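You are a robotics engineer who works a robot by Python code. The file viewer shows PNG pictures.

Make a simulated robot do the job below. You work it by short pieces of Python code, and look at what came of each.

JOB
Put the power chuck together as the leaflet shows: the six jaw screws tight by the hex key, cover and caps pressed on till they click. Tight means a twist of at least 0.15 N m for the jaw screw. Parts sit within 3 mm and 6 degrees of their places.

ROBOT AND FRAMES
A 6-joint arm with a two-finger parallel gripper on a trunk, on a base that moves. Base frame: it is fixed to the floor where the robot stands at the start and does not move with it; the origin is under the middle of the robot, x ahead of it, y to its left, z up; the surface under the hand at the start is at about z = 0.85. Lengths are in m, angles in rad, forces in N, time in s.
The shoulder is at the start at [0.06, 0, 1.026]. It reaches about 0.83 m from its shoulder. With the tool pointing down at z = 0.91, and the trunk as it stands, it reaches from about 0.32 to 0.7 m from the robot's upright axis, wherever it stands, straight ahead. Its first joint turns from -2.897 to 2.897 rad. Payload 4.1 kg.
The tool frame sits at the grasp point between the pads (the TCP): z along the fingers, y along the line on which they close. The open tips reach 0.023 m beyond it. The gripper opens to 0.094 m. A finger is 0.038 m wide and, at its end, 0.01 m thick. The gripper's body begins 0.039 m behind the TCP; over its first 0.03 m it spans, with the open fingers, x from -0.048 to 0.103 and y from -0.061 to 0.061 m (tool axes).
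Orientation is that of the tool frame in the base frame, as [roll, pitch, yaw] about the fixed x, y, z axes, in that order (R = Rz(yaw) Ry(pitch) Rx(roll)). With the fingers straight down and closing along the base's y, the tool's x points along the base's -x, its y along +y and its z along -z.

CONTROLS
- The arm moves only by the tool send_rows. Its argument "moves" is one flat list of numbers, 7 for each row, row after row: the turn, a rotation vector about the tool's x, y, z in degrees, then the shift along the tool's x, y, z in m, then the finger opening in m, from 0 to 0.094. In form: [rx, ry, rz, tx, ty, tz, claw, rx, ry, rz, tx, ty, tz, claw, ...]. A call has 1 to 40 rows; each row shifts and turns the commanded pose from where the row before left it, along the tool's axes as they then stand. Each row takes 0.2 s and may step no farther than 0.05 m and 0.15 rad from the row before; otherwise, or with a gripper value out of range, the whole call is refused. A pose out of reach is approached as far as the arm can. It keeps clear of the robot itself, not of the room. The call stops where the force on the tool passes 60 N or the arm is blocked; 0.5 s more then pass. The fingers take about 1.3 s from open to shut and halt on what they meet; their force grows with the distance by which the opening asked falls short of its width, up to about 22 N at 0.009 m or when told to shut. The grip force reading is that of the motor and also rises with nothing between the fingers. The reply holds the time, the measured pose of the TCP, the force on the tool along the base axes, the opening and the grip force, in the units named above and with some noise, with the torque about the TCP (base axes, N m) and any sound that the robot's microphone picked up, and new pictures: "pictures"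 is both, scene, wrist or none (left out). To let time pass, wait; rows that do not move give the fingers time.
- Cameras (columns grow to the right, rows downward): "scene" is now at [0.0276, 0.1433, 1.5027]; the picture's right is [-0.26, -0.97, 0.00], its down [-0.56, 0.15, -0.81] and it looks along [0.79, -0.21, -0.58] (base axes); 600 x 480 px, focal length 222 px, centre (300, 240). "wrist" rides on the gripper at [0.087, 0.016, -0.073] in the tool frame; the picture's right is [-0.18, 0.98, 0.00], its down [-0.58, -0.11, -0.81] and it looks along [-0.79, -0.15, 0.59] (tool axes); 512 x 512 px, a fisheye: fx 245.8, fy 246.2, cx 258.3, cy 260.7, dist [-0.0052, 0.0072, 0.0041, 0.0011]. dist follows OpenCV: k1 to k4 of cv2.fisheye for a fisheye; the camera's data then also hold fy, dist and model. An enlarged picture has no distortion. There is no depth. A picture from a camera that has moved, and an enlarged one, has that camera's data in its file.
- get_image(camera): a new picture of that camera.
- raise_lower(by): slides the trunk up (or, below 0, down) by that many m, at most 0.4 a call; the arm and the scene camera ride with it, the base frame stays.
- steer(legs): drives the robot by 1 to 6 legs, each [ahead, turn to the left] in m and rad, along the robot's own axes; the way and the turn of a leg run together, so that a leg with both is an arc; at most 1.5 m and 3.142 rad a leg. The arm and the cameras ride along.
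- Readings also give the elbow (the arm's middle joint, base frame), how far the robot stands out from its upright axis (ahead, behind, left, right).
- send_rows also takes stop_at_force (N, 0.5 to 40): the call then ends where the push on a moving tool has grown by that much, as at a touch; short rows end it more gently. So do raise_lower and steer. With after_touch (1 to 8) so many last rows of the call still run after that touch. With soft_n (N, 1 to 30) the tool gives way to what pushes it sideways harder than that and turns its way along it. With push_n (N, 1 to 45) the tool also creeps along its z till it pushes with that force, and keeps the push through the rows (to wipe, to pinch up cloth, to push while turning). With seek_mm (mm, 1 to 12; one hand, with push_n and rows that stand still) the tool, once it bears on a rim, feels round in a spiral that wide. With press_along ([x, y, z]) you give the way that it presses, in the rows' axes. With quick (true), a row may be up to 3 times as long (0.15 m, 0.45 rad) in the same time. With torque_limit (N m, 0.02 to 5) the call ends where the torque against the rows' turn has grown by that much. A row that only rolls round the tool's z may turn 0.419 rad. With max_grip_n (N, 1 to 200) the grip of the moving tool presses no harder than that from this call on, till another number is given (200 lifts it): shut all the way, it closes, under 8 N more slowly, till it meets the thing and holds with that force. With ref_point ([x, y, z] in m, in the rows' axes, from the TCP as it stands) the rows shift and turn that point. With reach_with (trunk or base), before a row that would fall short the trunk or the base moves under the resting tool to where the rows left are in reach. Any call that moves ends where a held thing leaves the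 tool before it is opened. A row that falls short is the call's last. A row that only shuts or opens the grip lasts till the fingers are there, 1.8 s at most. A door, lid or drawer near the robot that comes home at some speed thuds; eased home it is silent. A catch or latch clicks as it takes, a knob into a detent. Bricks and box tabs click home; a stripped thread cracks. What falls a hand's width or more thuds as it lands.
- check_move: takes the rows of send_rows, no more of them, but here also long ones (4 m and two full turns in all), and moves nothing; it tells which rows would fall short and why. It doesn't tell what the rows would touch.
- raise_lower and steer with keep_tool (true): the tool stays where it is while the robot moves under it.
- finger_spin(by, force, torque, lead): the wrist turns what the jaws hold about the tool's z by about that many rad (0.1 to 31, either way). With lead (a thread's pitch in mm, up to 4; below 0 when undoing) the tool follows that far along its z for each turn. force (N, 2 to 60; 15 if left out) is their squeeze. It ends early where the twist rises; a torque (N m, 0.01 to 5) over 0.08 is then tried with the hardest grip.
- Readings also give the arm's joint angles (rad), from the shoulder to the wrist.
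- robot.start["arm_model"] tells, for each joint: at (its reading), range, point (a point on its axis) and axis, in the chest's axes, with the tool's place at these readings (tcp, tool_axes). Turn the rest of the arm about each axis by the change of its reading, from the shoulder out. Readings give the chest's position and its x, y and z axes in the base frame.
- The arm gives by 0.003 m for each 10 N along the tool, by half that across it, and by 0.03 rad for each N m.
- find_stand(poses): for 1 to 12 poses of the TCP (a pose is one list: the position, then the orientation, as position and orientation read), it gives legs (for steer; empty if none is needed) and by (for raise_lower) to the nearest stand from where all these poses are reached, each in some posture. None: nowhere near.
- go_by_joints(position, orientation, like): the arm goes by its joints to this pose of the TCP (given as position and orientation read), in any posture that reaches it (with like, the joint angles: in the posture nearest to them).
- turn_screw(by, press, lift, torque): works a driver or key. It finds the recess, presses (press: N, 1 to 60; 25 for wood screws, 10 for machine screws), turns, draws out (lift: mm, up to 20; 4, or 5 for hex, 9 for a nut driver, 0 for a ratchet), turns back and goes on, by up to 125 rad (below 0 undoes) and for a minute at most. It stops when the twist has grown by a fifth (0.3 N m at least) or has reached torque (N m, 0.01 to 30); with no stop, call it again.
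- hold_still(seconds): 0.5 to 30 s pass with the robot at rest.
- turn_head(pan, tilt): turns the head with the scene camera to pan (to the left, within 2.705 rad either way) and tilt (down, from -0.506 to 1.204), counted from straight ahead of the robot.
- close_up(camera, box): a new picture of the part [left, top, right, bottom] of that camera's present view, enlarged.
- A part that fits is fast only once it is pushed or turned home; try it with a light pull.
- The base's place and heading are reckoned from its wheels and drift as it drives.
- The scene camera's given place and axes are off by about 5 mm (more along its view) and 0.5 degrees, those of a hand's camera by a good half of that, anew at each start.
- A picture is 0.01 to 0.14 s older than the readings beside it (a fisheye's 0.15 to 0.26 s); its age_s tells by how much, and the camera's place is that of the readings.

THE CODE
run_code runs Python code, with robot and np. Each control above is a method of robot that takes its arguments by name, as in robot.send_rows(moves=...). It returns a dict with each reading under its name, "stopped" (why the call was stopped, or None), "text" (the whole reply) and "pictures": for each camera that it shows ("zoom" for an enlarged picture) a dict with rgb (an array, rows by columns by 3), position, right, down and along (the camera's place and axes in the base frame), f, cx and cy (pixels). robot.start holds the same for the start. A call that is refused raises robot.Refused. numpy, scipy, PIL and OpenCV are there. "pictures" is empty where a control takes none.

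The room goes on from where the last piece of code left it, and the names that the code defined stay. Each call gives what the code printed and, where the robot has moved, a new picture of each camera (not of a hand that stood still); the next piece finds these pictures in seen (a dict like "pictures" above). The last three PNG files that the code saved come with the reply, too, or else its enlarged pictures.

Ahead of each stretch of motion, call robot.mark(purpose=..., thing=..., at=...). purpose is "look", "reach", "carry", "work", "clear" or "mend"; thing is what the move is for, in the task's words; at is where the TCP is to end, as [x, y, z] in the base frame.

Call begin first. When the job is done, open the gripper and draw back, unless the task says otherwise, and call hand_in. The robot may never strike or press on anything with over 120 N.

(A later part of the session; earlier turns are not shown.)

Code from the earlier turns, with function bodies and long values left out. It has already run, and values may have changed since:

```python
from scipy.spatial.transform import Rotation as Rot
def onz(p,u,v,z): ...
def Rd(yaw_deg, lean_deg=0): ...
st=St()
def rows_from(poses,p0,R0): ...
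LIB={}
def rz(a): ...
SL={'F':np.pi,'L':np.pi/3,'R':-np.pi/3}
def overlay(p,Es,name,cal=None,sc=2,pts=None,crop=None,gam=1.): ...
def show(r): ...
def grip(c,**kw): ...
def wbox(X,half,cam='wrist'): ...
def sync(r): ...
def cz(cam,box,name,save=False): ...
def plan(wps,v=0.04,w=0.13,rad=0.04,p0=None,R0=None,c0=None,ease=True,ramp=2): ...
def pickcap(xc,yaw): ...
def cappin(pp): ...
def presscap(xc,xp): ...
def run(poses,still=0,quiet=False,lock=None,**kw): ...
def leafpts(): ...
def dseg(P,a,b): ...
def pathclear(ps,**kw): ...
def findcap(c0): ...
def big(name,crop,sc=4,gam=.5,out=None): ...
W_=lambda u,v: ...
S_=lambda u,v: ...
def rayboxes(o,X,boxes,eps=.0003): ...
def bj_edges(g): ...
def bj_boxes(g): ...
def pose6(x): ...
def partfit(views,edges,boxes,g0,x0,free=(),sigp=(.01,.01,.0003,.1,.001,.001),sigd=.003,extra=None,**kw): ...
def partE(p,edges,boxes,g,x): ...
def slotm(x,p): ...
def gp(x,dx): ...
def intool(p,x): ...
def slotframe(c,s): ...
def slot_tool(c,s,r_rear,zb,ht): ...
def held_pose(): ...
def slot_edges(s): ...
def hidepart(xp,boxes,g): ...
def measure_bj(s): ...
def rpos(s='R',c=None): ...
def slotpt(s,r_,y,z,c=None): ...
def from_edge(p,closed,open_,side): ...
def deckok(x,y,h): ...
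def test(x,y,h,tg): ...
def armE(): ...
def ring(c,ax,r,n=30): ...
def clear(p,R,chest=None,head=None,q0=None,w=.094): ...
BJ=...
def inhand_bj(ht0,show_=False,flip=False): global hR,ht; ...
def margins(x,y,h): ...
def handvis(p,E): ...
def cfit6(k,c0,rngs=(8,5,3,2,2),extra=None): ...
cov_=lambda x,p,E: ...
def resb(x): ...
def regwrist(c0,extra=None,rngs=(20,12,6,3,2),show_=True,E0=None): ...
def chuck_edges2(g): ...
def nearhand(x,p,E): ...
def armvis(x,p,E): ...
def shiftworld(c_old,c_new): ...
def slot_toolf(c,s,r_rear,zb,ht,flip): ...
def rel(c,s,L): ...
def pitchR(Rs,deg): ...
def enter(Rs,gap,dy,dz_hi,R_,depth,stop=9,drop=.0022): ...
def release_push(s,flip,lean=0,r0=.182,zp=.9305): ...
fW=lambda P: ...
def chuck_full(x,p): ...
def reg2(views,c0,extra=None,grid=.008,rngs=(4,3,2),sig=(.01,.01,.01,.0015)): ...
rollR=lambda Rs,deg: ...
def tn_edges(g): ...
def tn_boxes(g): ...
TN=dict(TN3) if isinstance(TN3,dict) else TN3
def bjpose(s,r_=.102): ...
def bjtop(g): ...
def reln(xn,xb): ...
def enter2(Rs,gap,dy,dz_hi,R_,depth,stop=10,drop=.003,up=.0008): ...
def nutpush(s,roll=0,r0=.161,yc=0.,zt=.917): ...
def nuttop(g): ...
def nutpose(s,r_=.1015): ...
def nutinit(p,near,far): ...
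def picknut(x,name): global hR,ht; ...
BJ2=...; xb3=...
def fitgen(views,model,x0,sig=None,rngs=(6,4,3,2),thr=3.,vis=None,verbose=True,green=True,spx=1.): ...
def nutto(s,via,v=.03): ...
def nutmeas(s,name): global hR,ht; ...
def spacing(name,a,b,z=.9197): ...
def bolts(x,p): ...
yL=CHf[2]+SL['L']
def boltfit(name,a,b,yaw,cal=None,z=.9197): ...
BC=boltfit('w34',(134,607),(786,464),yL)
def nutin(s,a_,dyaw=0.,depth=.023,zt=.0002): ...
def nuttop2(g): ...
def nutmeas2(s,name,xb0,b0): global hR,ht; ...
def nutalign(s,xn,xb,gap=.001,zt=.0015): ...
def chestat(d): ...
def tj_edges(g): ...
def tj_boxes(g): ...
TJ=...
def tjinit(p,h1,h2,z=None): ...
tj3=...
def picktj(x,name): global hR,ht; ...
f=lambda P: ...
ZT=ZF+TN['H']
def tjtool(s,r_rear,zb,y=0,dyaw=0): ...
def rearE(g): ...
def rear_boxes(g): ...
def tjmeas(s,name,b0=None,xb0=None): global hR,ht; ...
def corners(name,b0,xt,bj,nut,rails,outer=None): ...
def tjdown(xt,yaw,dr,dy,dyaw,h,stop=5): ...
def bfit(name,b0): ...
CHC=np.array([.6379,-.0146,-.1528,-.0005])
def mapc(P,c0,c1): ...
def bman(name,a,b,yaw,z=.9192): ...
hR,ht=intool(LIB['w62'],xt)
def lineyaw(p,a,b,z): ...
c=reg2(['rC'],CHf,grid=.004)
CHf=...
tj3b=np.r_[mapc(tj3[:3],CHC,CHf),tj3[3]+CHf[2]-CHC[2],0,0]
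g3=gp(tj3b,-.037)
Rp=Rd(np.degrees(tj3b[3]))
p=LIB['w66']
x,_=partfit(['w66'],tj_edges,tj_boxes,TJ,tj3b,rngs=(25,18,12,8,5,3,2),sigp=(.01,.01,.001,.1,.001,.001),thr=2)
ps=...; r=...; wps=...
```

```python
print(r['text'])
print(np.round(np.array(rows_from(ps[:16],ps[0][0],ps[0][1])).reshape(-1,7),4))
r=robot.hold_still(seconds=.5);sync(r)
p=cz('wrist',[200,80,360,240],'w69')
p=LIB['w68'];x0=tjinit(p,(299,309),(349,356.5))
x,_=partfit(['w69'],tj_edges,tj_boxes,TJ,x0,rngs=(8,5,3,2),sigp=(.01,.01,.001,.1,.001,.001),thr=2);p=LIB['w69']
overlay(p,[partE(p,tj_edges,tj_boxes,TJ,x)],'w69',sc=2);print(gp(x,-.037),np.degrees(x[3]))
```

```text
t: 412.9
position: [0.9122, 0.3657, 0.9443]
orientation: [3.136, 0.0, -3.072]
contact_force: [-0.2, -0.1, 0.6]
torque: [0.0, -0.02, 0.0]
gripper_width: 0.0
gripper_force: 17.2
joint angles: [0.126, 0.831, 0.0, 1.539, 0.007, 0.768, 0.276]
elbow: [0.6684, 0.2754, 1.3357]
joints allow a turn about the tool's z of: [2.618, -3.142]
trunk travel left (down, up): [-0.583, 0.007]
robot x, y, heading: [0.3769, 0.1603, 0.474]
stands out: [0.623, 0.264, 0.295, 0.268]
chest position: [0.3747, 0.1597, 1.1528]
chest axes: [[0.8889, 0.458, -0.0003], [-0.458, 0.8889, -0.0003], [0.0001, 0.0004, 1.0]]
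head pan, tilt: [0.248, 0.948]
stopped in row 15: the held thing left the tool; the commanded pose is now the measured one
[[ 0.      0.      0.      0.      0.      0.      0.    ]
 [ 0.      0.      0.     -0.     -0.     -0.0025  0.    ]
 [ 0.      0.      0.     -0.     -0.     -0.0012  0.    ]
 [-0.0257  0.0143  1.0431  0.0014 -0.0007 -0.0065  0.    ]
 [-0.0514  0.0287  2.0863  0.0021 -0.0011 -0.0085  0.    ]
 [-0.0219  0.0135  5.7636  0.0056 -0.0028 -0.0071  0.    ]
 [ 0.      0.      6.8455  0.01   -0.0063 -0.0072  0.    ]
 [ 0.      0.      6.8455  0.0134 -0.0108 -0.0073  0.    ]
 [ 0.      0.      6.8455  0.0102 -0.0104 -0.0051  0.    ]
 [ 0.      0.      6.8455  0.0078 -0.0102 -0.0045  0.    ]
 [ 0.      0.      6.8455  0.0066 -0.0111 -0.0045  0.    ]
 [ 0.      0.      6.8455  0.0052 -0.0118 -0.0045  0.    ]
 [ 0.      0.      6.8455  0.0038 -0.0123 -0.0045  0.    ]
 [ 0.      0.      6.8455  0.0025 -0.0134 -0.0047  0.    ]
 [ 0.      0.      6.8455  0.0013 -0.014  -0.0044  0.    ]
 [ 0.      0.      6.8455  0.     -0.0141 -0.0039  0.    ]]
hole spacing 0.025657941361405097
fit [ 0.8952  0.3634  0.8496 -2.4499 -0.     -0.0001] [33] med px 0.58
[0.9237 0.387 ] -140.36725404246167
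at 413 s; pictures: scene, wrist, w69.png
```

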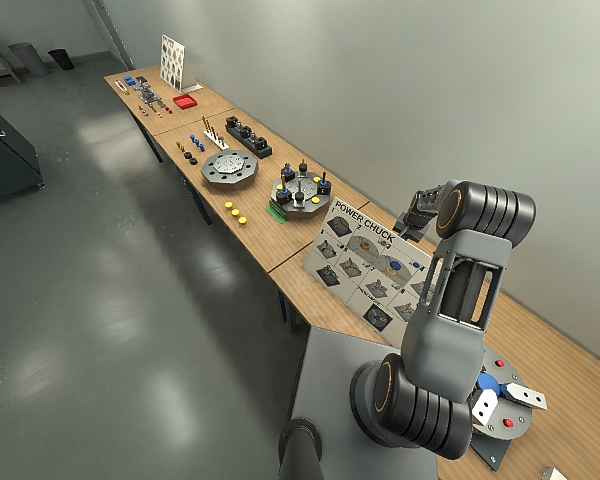

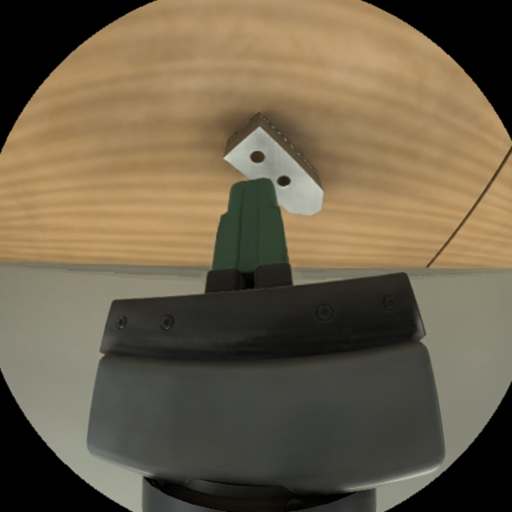

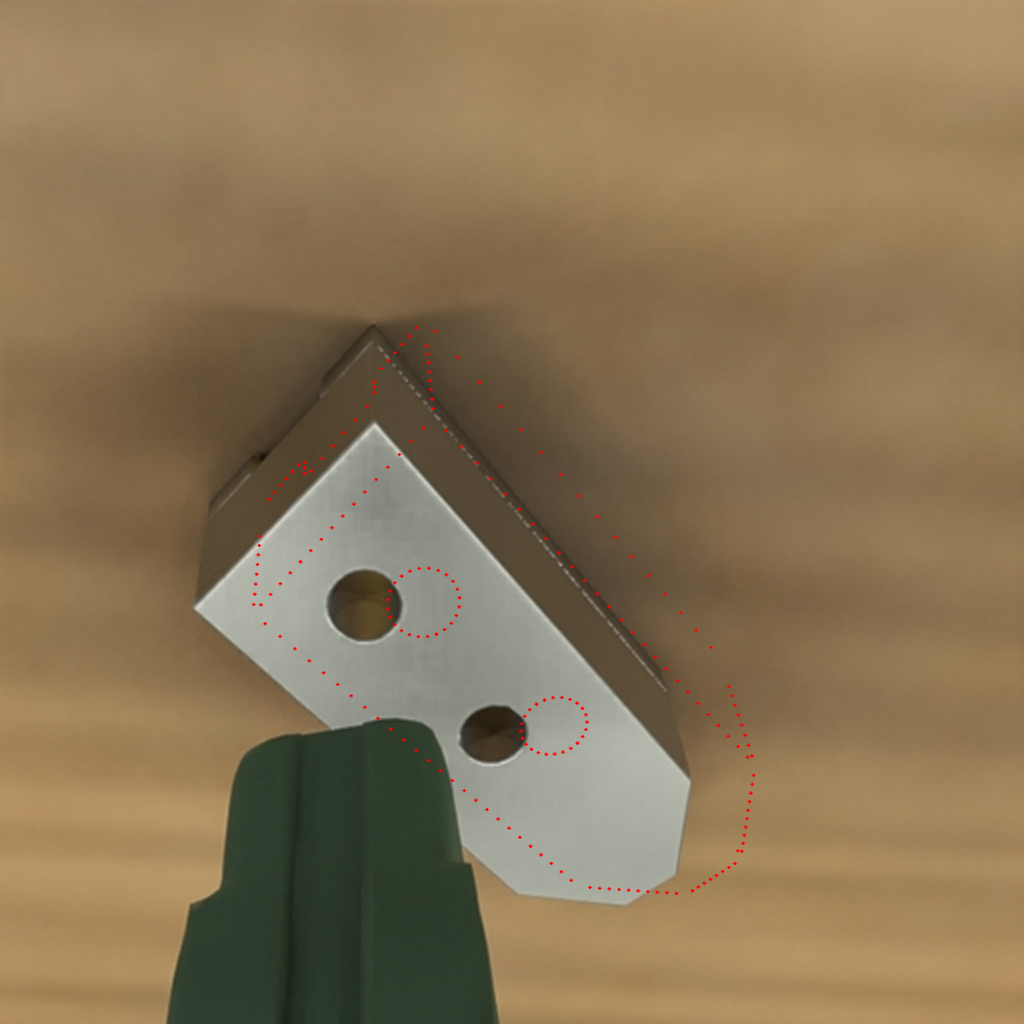

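```python
x,_=partfit(['w69'],tj_edges,tj_boxes,TJ,tjinit(p,(182.5,303),(246.5,367.5)),rngs=(5,3,2),sigp=(.01,.01,.001,.1,.001,.001),thr=2)
g=gp(x,-.037);Rp=Rd(np.degrees(x[3]));z=x[2]+.0252;print(g,np.degrees(x[3]))
ps=plan([([g[0],g[1],z+.045],Rp,.06)],v=.015,w=.12,ramp=1)
ps+=plan([([g[0],g[1],z+.022],Rp,.055),([g[0],g[1],z],Rp,.048)],p0=ps[-1][0],R0=Rp,c0=.06,v=.012,ramp=1);pathclear(ps)
robot.mark(purpose='mend',thing='top jaw',at=[g[0],g[1],z])
r=run(ps,quiet=True);r=grip(0.,quiet=True);r=robot.hold_still(seconds=.5);show(r)
cz('wrist',[150,80,350,280],'w70');p=LIB['w70']
x,_=partfit(['w70'],tj_edges,tj_boxes,TJ,x,rngs=(12,8,5,3,2),sigp=(.01,.01,.002,.1,.003,.003),thr=2)
overlay(p,[partE(p,tj_edges,tj_boxes,TJ,x)],'w70',sc=2);hR,ht=intool(p,x);print(ht,Rot.from_matrix(hR).as_euler('xyz',degrees=True))
```

```text
hole spacing 0.025947832426197033
fit [ 0.8941  0.3565  0.8499 -2.4963 -0.0006 -0.    ] [183] med px 0.23
[0.9236 0.3788] -143.02472793068827
min clearance (0.058, 'fore') ik err 0.0 end q [ 0.1   1.02  0.    1.41  0.    0.71 -0.28]
t 417.9 p [0.9235 0.379  0.8752] yaw 217.35 z-axis [-0.0005 -0.0037 -1.    ] F [-0.3, -0.5, 1.4] T [0.05, 0.0, 0.01] w 0.032 gf 22.3  
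   > mean force: [-0.06, -0.57, 0.43]
fit [ 0.8947  0.3569  0.8501 -2.4882 -0.003  -0.0001] [124] med px 0.24
[ 0.0362 -0.      0.0252] [179.6787  -0.1674  -0.0786]
at 418 s; pictures: scene, wrist, w70.png
```

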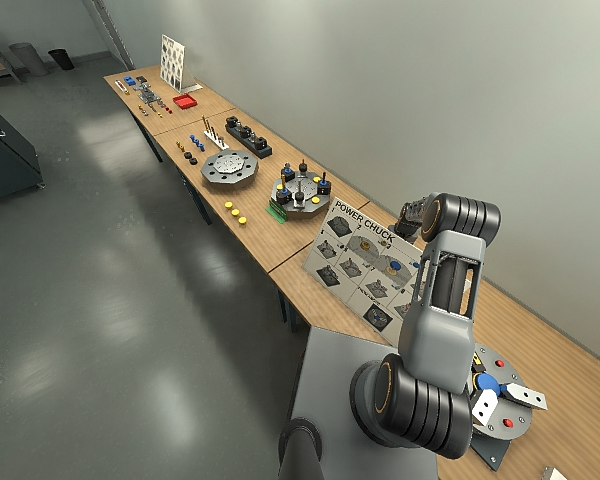

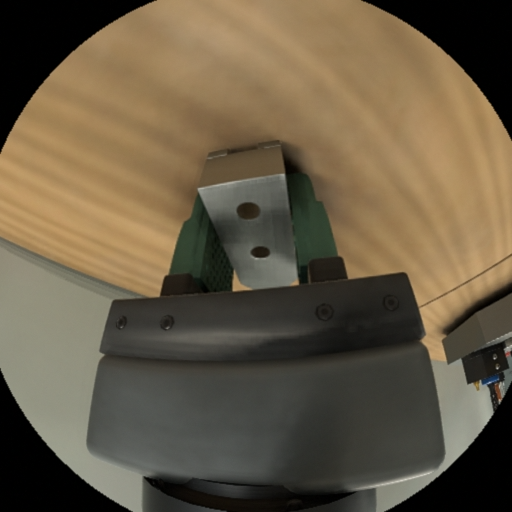

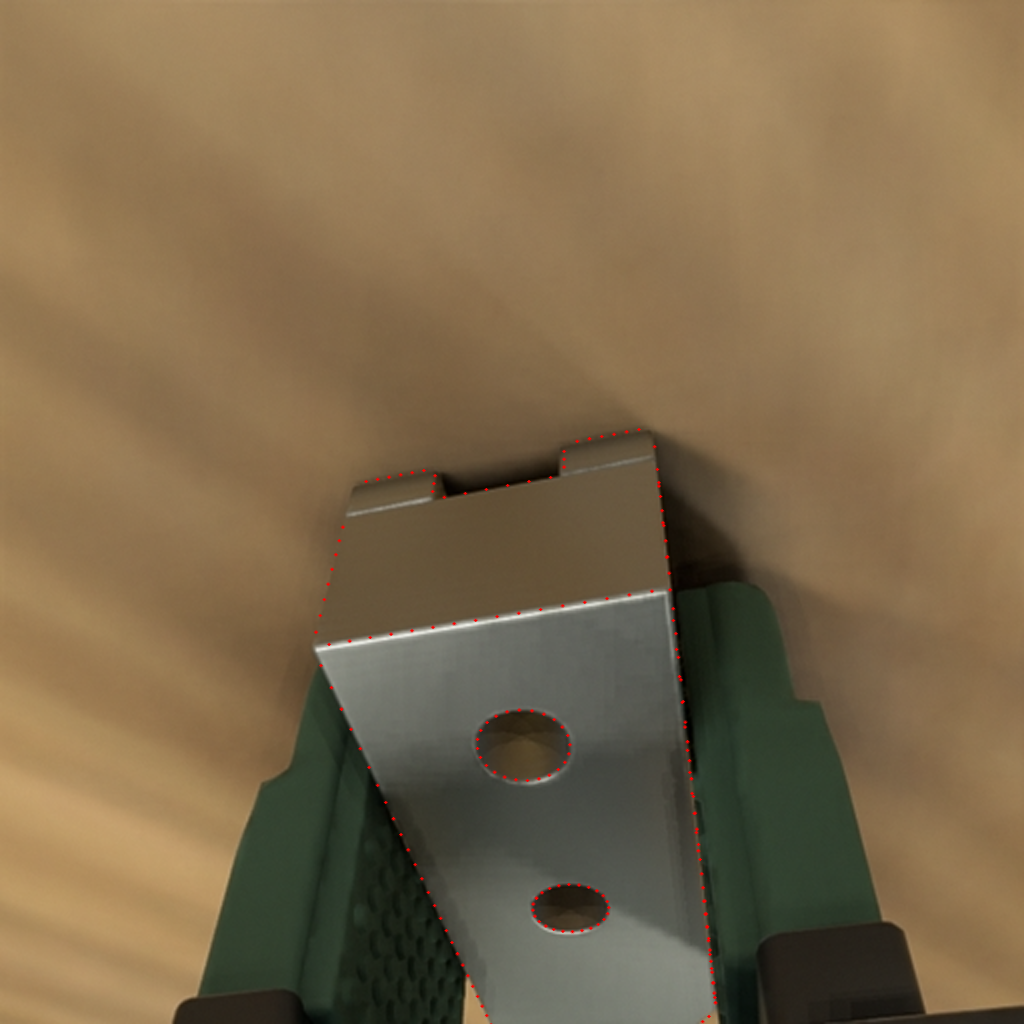

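```python
pF,RF=tjtool('L',.1022,ZT+.005,0.0007)
wps=[(st.cp+[0,-.004,.02],Rd(214)),([.915,.27,.90],Rd(140)),([.875,.15,.925],Rd(75)),([.785,.09,.978],Rd(54)),(pF+[.012,.010,.005],RF),(pF,RF)]
ps=plan([(st.cp+[0,0,.004],)],v=.003,ramp=1);ps+=plan(wps,p0=ps[-1][0],v=.016,w=.105,rad=.03,ramp=2);print(len(ps))
mc=min(clear(p,R,w=.032)[0] for p,R,c_ in ps);print(mc)
low=[]
for p,R,c_ in ps:
    q=np.array([p+R@(ht+hR@[x_,y_,0]) for x_ in (0,-.04,-.08) for y_ in (-.016,.016)]);rr=np.linalg.norm(q[:,:2]-CHf[:2],axis=1).min()
    if rr<.13: low.append((round(rr,3),round(q[:,2].min(),4)))
print(low)
if mc>.018 and min(z for rr,z in low if rr<.115)>.9445:
    robot.mark(purpose='carry',thing='top jaw',at=list(pF+[0,0,-.0095]))
    r=run(ps,still=3)
    if not r['stopped']:
        cz('wrist',[150,60,350,260],'w68');cz('wrist',[195,95,305,205],'w68z');big('w68z',(0,0,512,512),2,.5)
        b68=bfit('w68',np.r_[slotpt('L',.0745,0,.9192),CHf[2]+SL['L']]);overlay(LIB['w68'],[bolts(np.r_[b68,BC[4:]],0),partE(LIB['w68'],tj_edges,tj_boxes,TJ,held_pose())],'a',sc=2,gam=.6)
```

```text
44
0.041
[(np.float64(0.124), np.float64(0.9502)), (np.float64(0.109), np.float64(0.9521)), (np.float64(0.094), np.float64(0.9522)), (np.float64(0.079), np.float64(0.952)), (np.float64(0.064), np.float64(0.9517)), (np.float64(0.047), np.float64(0.9511)), (np.float64(0.036), np.float64(0.9497)), (np.float64(0.031), np.float64(0.9479)), (np.float64(0.027), np.float64(0.9463))]
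t 427.8 p [0.6784 0.0453 0.9709] yaw 51.69 z-axis [-0.0016  0.0089 -1.    ] F [-0.5, 0.4, -1.0] T [-0.01, -0.03, 0.0] w 0.032 gf 21.4  
   > mean force: [-0.13, -0.25, -1.59]
   cam-cmd [-0.6 -0.4 -1.1] tcp-cmd [-0.7 -0.5 -0.3] deg [ 0.18 -0.06  0.13] q [0.997, 0.283, 0.0, 2.449, 0.014, 0.414, 1.707] chest z 1.1528
fit [0.6849 0.0505 0.9184 0.9275 0.0473 0.0059] [60] med px 0.26
at 428 s; pictures: scene, wrist, w68z.png, a.png
```

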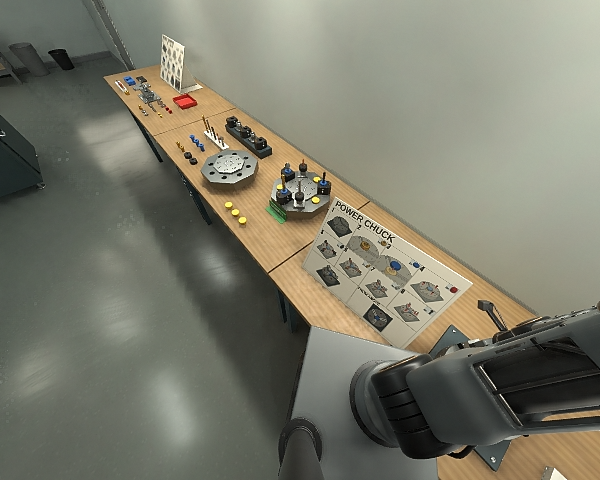

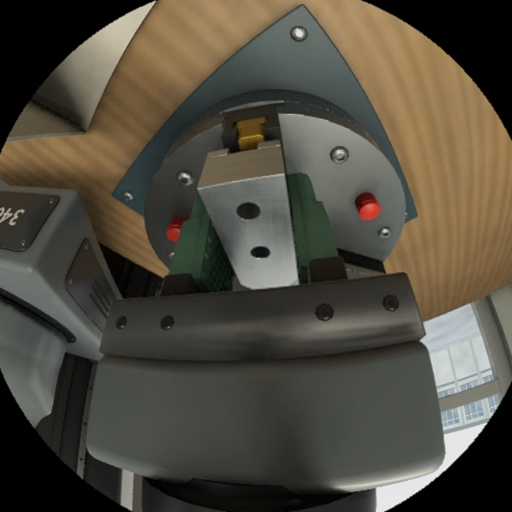

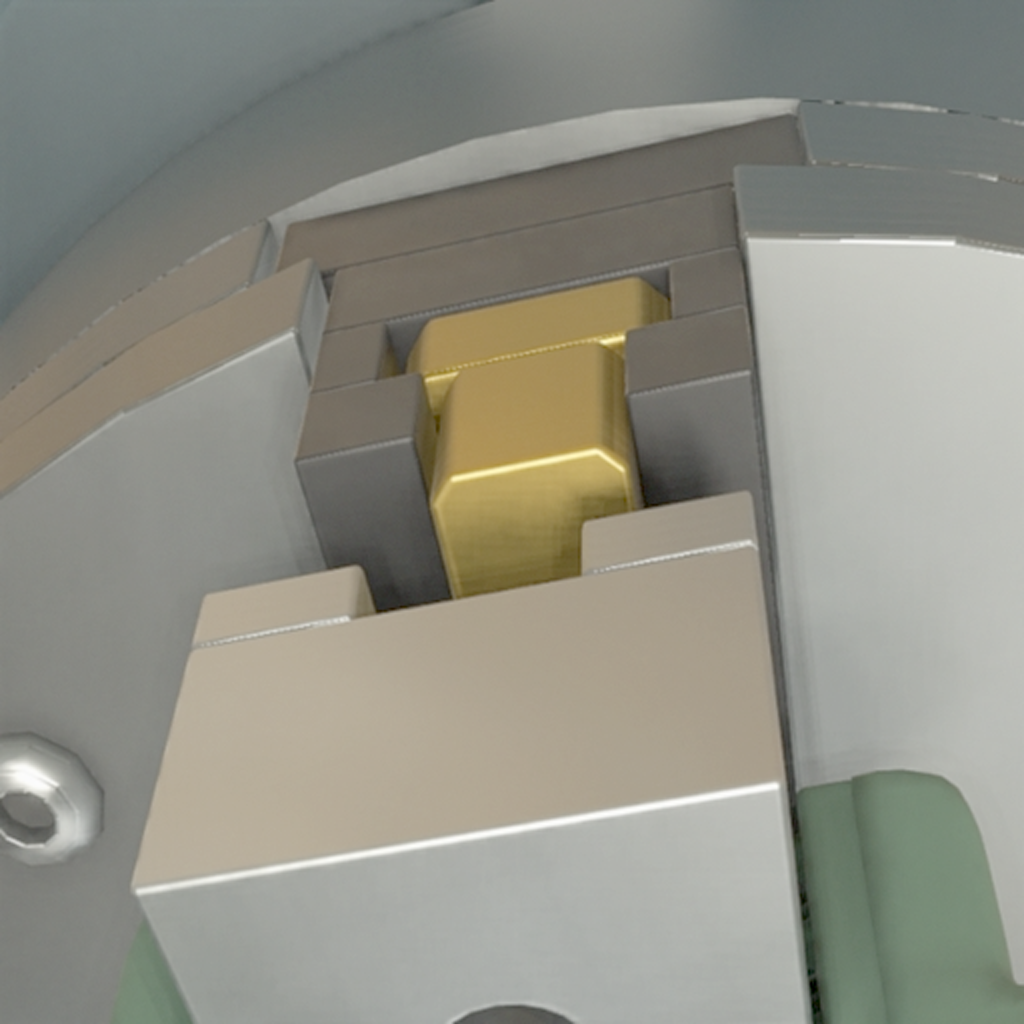

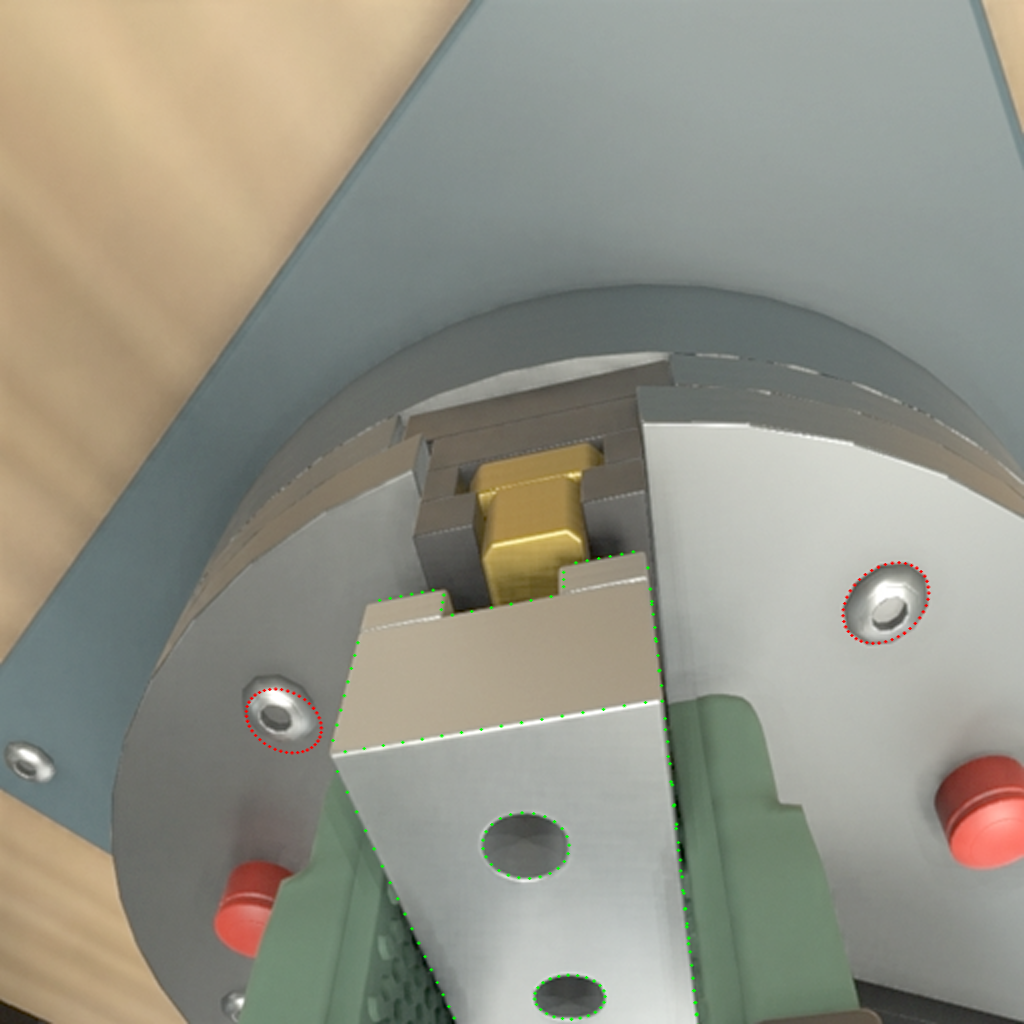

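```python
yl=CHf[2]+SL['L'];b68=bman('w68',(281,709),(886,603),yl);print(b68)
b68=fitgen(['w68'],bolts,np.r_[b68,BC[4],.0059],sig=(.0005,.0005,.0005,.005,1e-5,.0001),rngs=(2,2),thr=1,green=False)[:4]
xt,_=partfit(['w68','w68z'],tj_edges,tj_boxes,TJ,held_pose(),rngs=(4,3,2),sigp=(.001,.001,.0005,.01,.003,.005),thr=2);print(intool(LIB['w68'],xt)[1])
corners('w68z',b68,xt,[(296,461),(751,370)],[(432,503),(637,476)],[(360,565),(583,523)],[(203,594),(752,491)])
zn=b68[2]+xb3[2]-.9197+BJ['z1']+TN['H'];p=LIB['w68z']
print('nut rear edge',np.round((onz(p,525/2,463/2,zn)-b68[:3])@rz(b68[3])*1e3,2))
print('bj bottom',lineyaw(p,(288,225),(797,113),.897)+180,'top',lineyaw(p,(296,461),(751,370),.937)+180,'bj left edge',lineyaw(p,(296,461),(327,566),.937)+90,'bj right edge',lineyaw(p,(751,370),(796,790),.937)+90,'nut left',lineyaw(p,(432,503),(453,597),.9413)+90,'held',np.degrees(xt[3]),'bolts',np.degrees(b68[3]))
p=LIB['w35'];b35=bman('w35',(119,700),(786,510),yL);b35=fitgen(['w35'],bolts,np.r_[b35,BC[4],.0059],sig=(.001,.001,.001,.01,1e-5,.0001),rngs=(3,2),thr=1.5,green=False)[:4]
xn,_=partfit(['w35'],nuttop,tn_boxes,TN,np.r_[.7008,.0649,b35[2]-.9197+xb3[2]+BJ['z1'],.9038,0,0],rngs=(6,3,2),sigp=(.003,.003,.0003,.05,.001,.001));print('nut yaw-bolts',np.degrees(xn[3]-b35[3]))
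overlay(LIB['w68'],[bolts(np.r_[b68,BC[4:]],0)],'a',sc=2,gam=.6,crop=(80,250,500,420))
```

```text
[0.6856 0.0511 0.9177 0.9051]
fit [0.6857 0.0512 0.9176 0.9    0.0473 0.0058] [73] med px 0.22
fit [0.7007 0.074  0.9459 0.906  0.0006 0.0018] [101, 65] med px 0.24
[ 0.0361 -0.0001  0.0252]
bj mid [28.79 -0.38 17.52] width 27.63
nut mid [26.41 -0.88 21.74] width 12.22
rails mid [27.09  2.51 28.31] width 12.98
outer mid [27.11  2.48 28.31] width 31.93
nut rear edge [27.97 -0.68 21.74]
bj bottom 231.67842888608348 top 231.74910926795266 bj left edge 50.949117469201596 bj right edge 51.96750786065552 nut left 50.03032173823327 held 51.911316508024846 bolts 51.564588424881904
fit [0.6846 0.0451 0.9193 0.8959 0.0473 0.006 ] [77] med px 0.26
fit [ 0.7008  0.0649  0.9184  0.904  -0.      0.0001] [101] med px 0.26
nut yaw-bolts 0.4673188502600131
at 428 s; pictures: a.png
```

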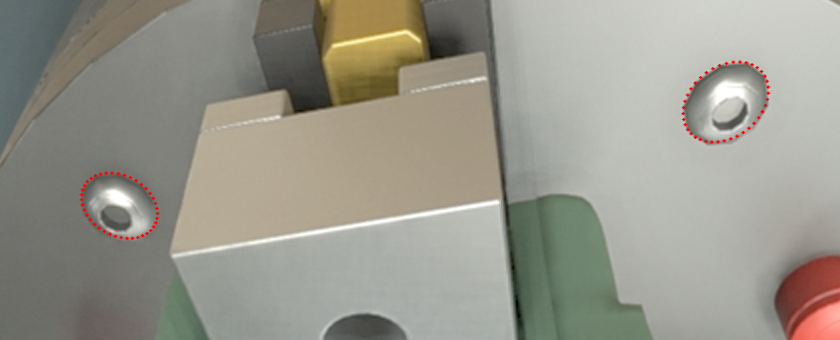

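```python
hR,ht=intool(LIB['w68'],xt);Rb=rz(b68[3]);Rt,tt=pose6(xt);dR=rz(xt[3])@Rt.T;R_=dR@st.cR
a=tt+Rb@[.0012,-.0032,-.0045]-dR@(tt-st.p)
r=run([((st.cp+a)/2+[0,0,.0007],R_,0.),(a,R_,0.)],still=3)
cz('wrist',[150,60,350,260],'w71');cz('wrist',[195,95,305,205],'w71z');big('w71z',(0,0,512,512),2,.5);big('w71',(0,0,512,512),2,.6)
```

```text
t 428.9 p [0.6817 0.0442 0.9663] yaw 51.67 z-axis [-0.0031  0.0074 -1.    ] F [-0.4, -0.1, -2.2] T [-0.01, 0.01, -0.01] w 0.032 gf 21.6  
   > mean force: [-0.06, -0.04, -1.4]
   cam-cmd [ 1.6 -0.4  1.2] tcp-cmd [0.5 0.3 1.2] deg [-0.02  0.14  0.07] q [0.993, 0.304, 0.0, 2.435, 0.016, 0.407, 1.709] chest z 1.1528
at 429 s; pictures: scene, wrist, w71z.png, w71.png
```

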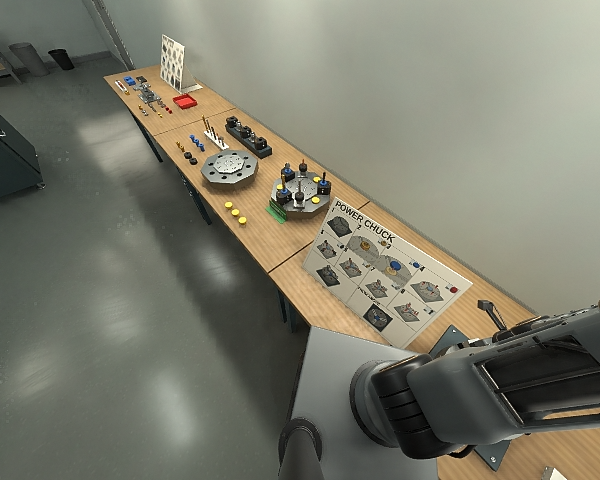

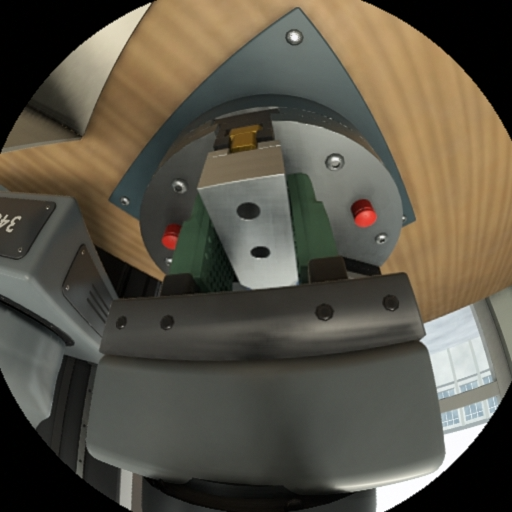

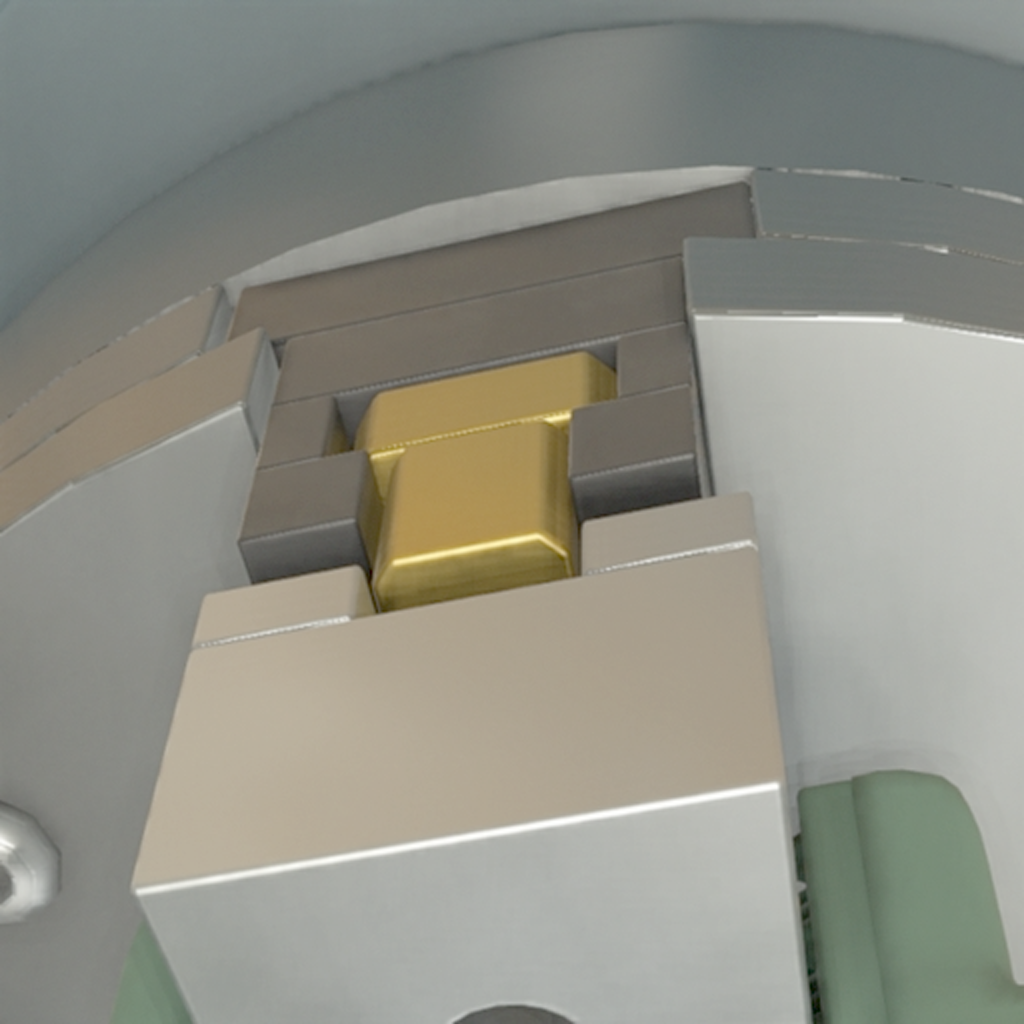

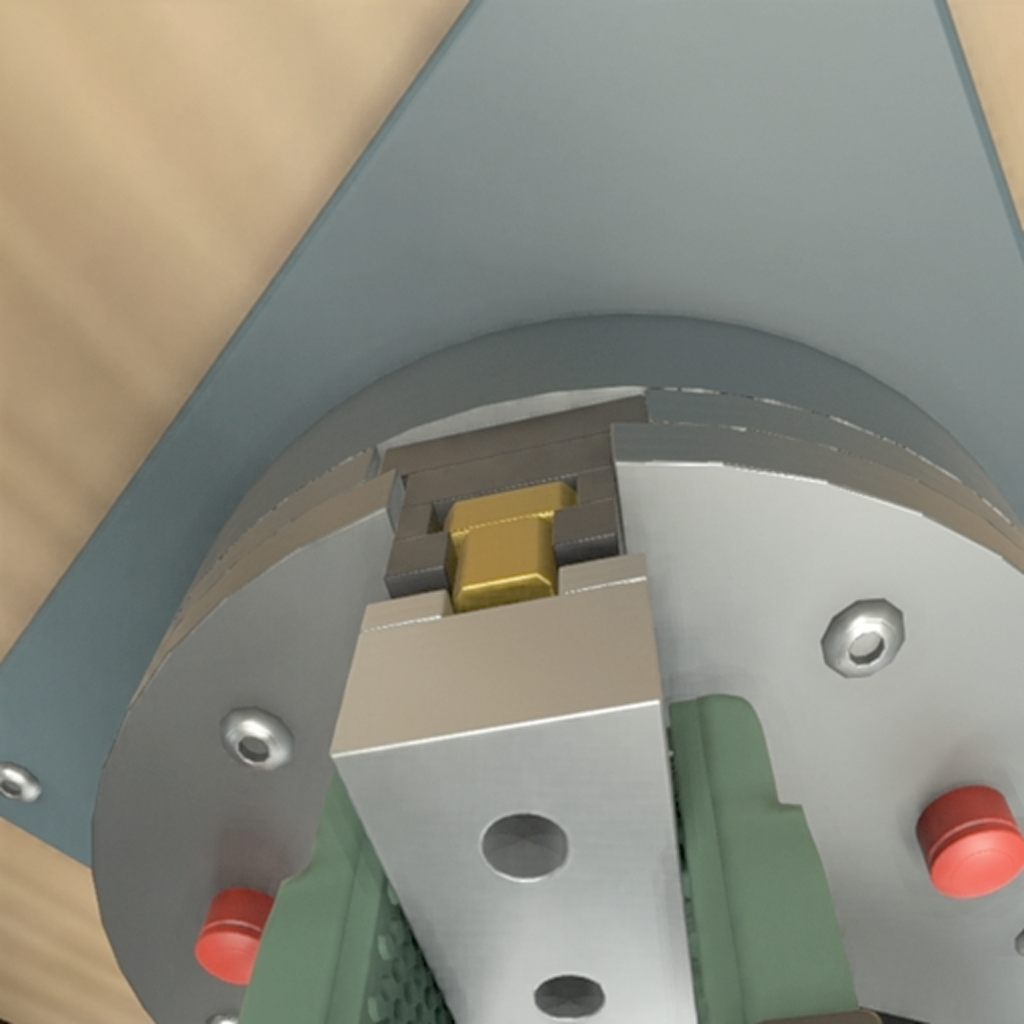

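```python
b71=bman('w71',(257,738),(863,638),yl);b71=fitgen(['w71'],bolts,np.r_[b71,BC[4],.0059],sig=(.0005,.0005,.0005,.005,1e-5,.0001),rngs=(2,2),thr=1,green=False)[:4]
xt=held_pose()
corners('w71z',b71,xt,[(238,542),(696,452)],[(373,586),(577,562)],[(360,565),(583,523)],[(203,594),(752,491)])
zn=b71[2]+xb3[2]-.9197+BJ['z1']+TN['H'];p=LIB['w71z'];f=lambda uv,z:(onz(p,uv[0]/2,uv[1]/2,z)-b71[:3])@rz(b71[3])
nr=f((465,549),zn);nm=(f((373,586),zn)+f((577,562),zn))/2;rm=(f((360,565),xt[2])+f((583,523),xt[2]))/2;h=xt[2]-(b71[2]+xb3[2]-.9197+BJ2['H'])
dr=nr[0]+.0005-rm[0];dy=nm[1]-rm[1];print(dr,dy,h)
r=tjdown(xt,b71[3],dr,dy,0,h-.0005)
cz('wrist',[150,60,350,260],'w72');cz('wrist',[195,95,305,205],'w72z');big('w72z',(0,0,512,512),2,.5)
```

```text
fit [0.6845 0.051  0.9176 0.8972 0.0473 0.0058] [70] med px 0.33
bj mid [28.89 -0.53 17.52] width 27.79
nut mid [26.44 -0.87 21.74] width 12.11
rails mid [29.13 -1.35 23.73] width 12.98
outer mid [29.15 -1.38 23.73] width 31.93
-0.0006639990456194234 0.0004889523344967818 0.006208663605505982
t 430.9 p [0.6808 0.044  0.9617] yaw 51.61 z-axis [-0.0034  0.0066 -1.    ] F [-0.2, 0.5, 0.3] T [-0.05, 0.03, 0.03] w 0.032 gf 22.4 STOP: stopped in row 6: the force on the tool changed by as much as was asked; the commanded pose now lies on the row's line, as far along as the tool got
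   cam-cmd [-0.3  0.6  2.5] tcp-cmd [-0.5  0.2  2.9] deg [-0.21  0.33  0.01] q [0.995, 0.321, 0.0, 2.44, 0.012, 0.384, 1.71] chest z 1.1528
moved [-0.0007  0.0011 -0.0047] [-0.0008  0.0005 -0.0047]
t 431.4 p [0.6808 0.044  0.9617] yaw 51.61 z-axis [-0.0034  0.0066 -1.    ] F [0.5, 1.1, 1.4] T [-0.01, 0.0, 0.03] w 0.032 gf 22.0  
   > mean force: [0.07, 0.33, 0.24]
at 431 s; pictures: scene, wrist, w72z.png
```

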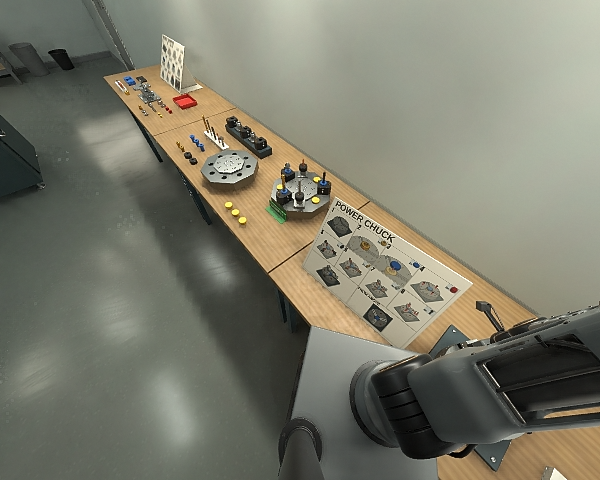

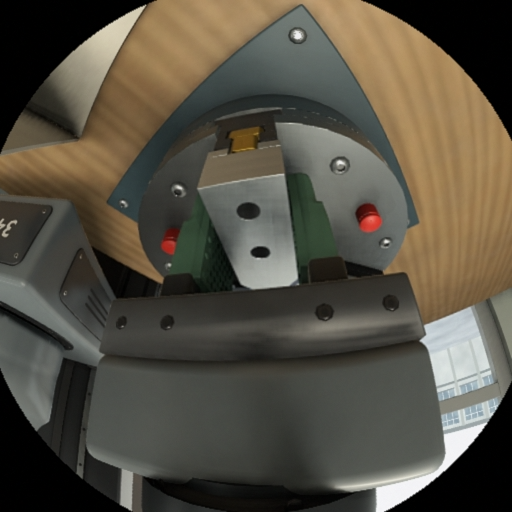

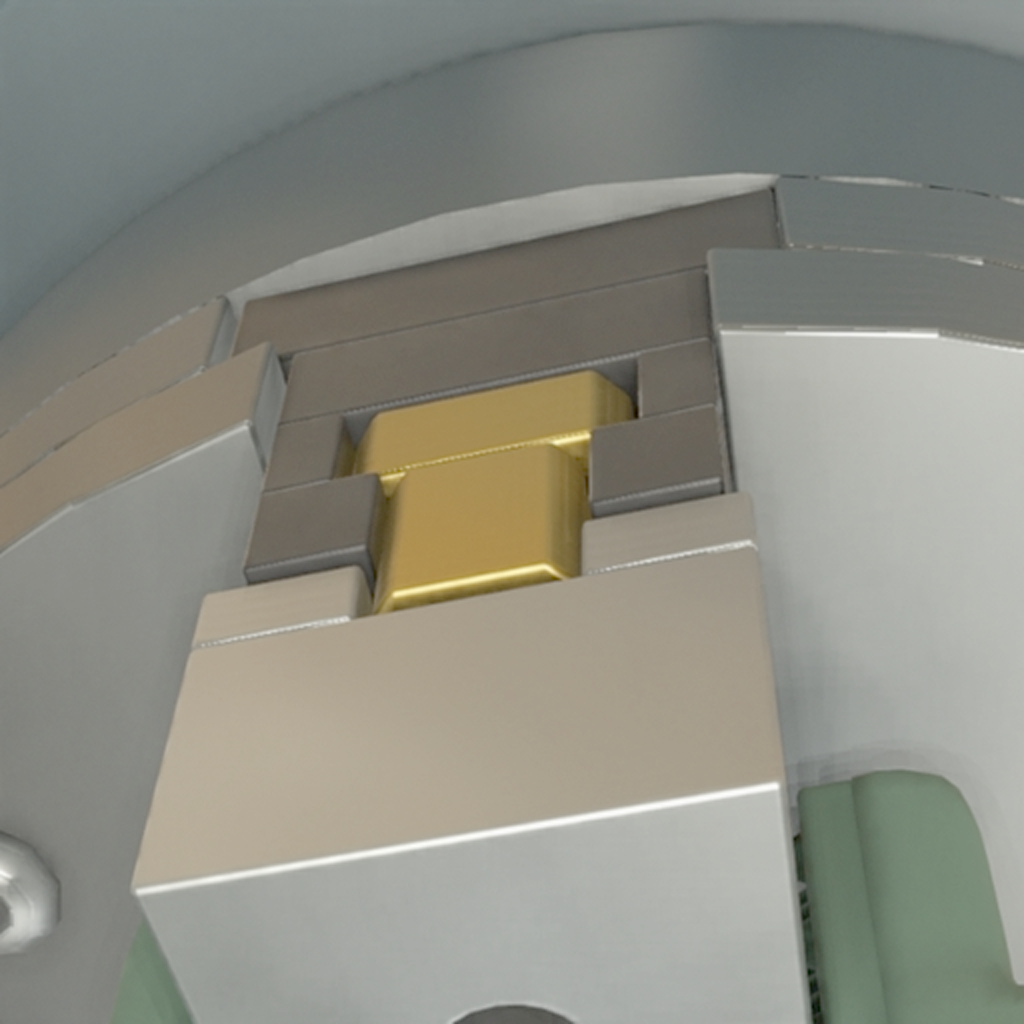

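```python
robot.mark(purpose='clear',thing='top jaw',at=list(st.cp+[0,0,.05]))
r=grip(.05,quiet=True);r=robot.hold_still(seconds=.5);sync(r);st.claw=.05
cz('wrist',[150,60,350,260],'w73');cz('wrist',[195,95,305,205],'w73z');big('w73z',(0,0,512,512),2,.5)
xtL,_=partfit(['w73','w73z'],tj_edges,tj_boxes,TJ,held_pose(),rngs=(8,5,3,2),sigp=(.002,.002,.002,.02,.01,.01),thr=2)
print((xtL[:3]-slotframe(CHf,'L')[1])@slotframe(CHf,'L')[0])
for k in ('w0key','w44rack'): big(k,(0,0,512,512),2,.7)
```

```text
fit [ 0.7027  0.0727  0.9366  0.9024 -0.0028  0.0049] [138, 66] med px 0.24
[ 0.1019 -0.0013  0.9371]
at 433 s; pictures: scene, wrist, w73z.png, w0key.png, w44rack.png
```

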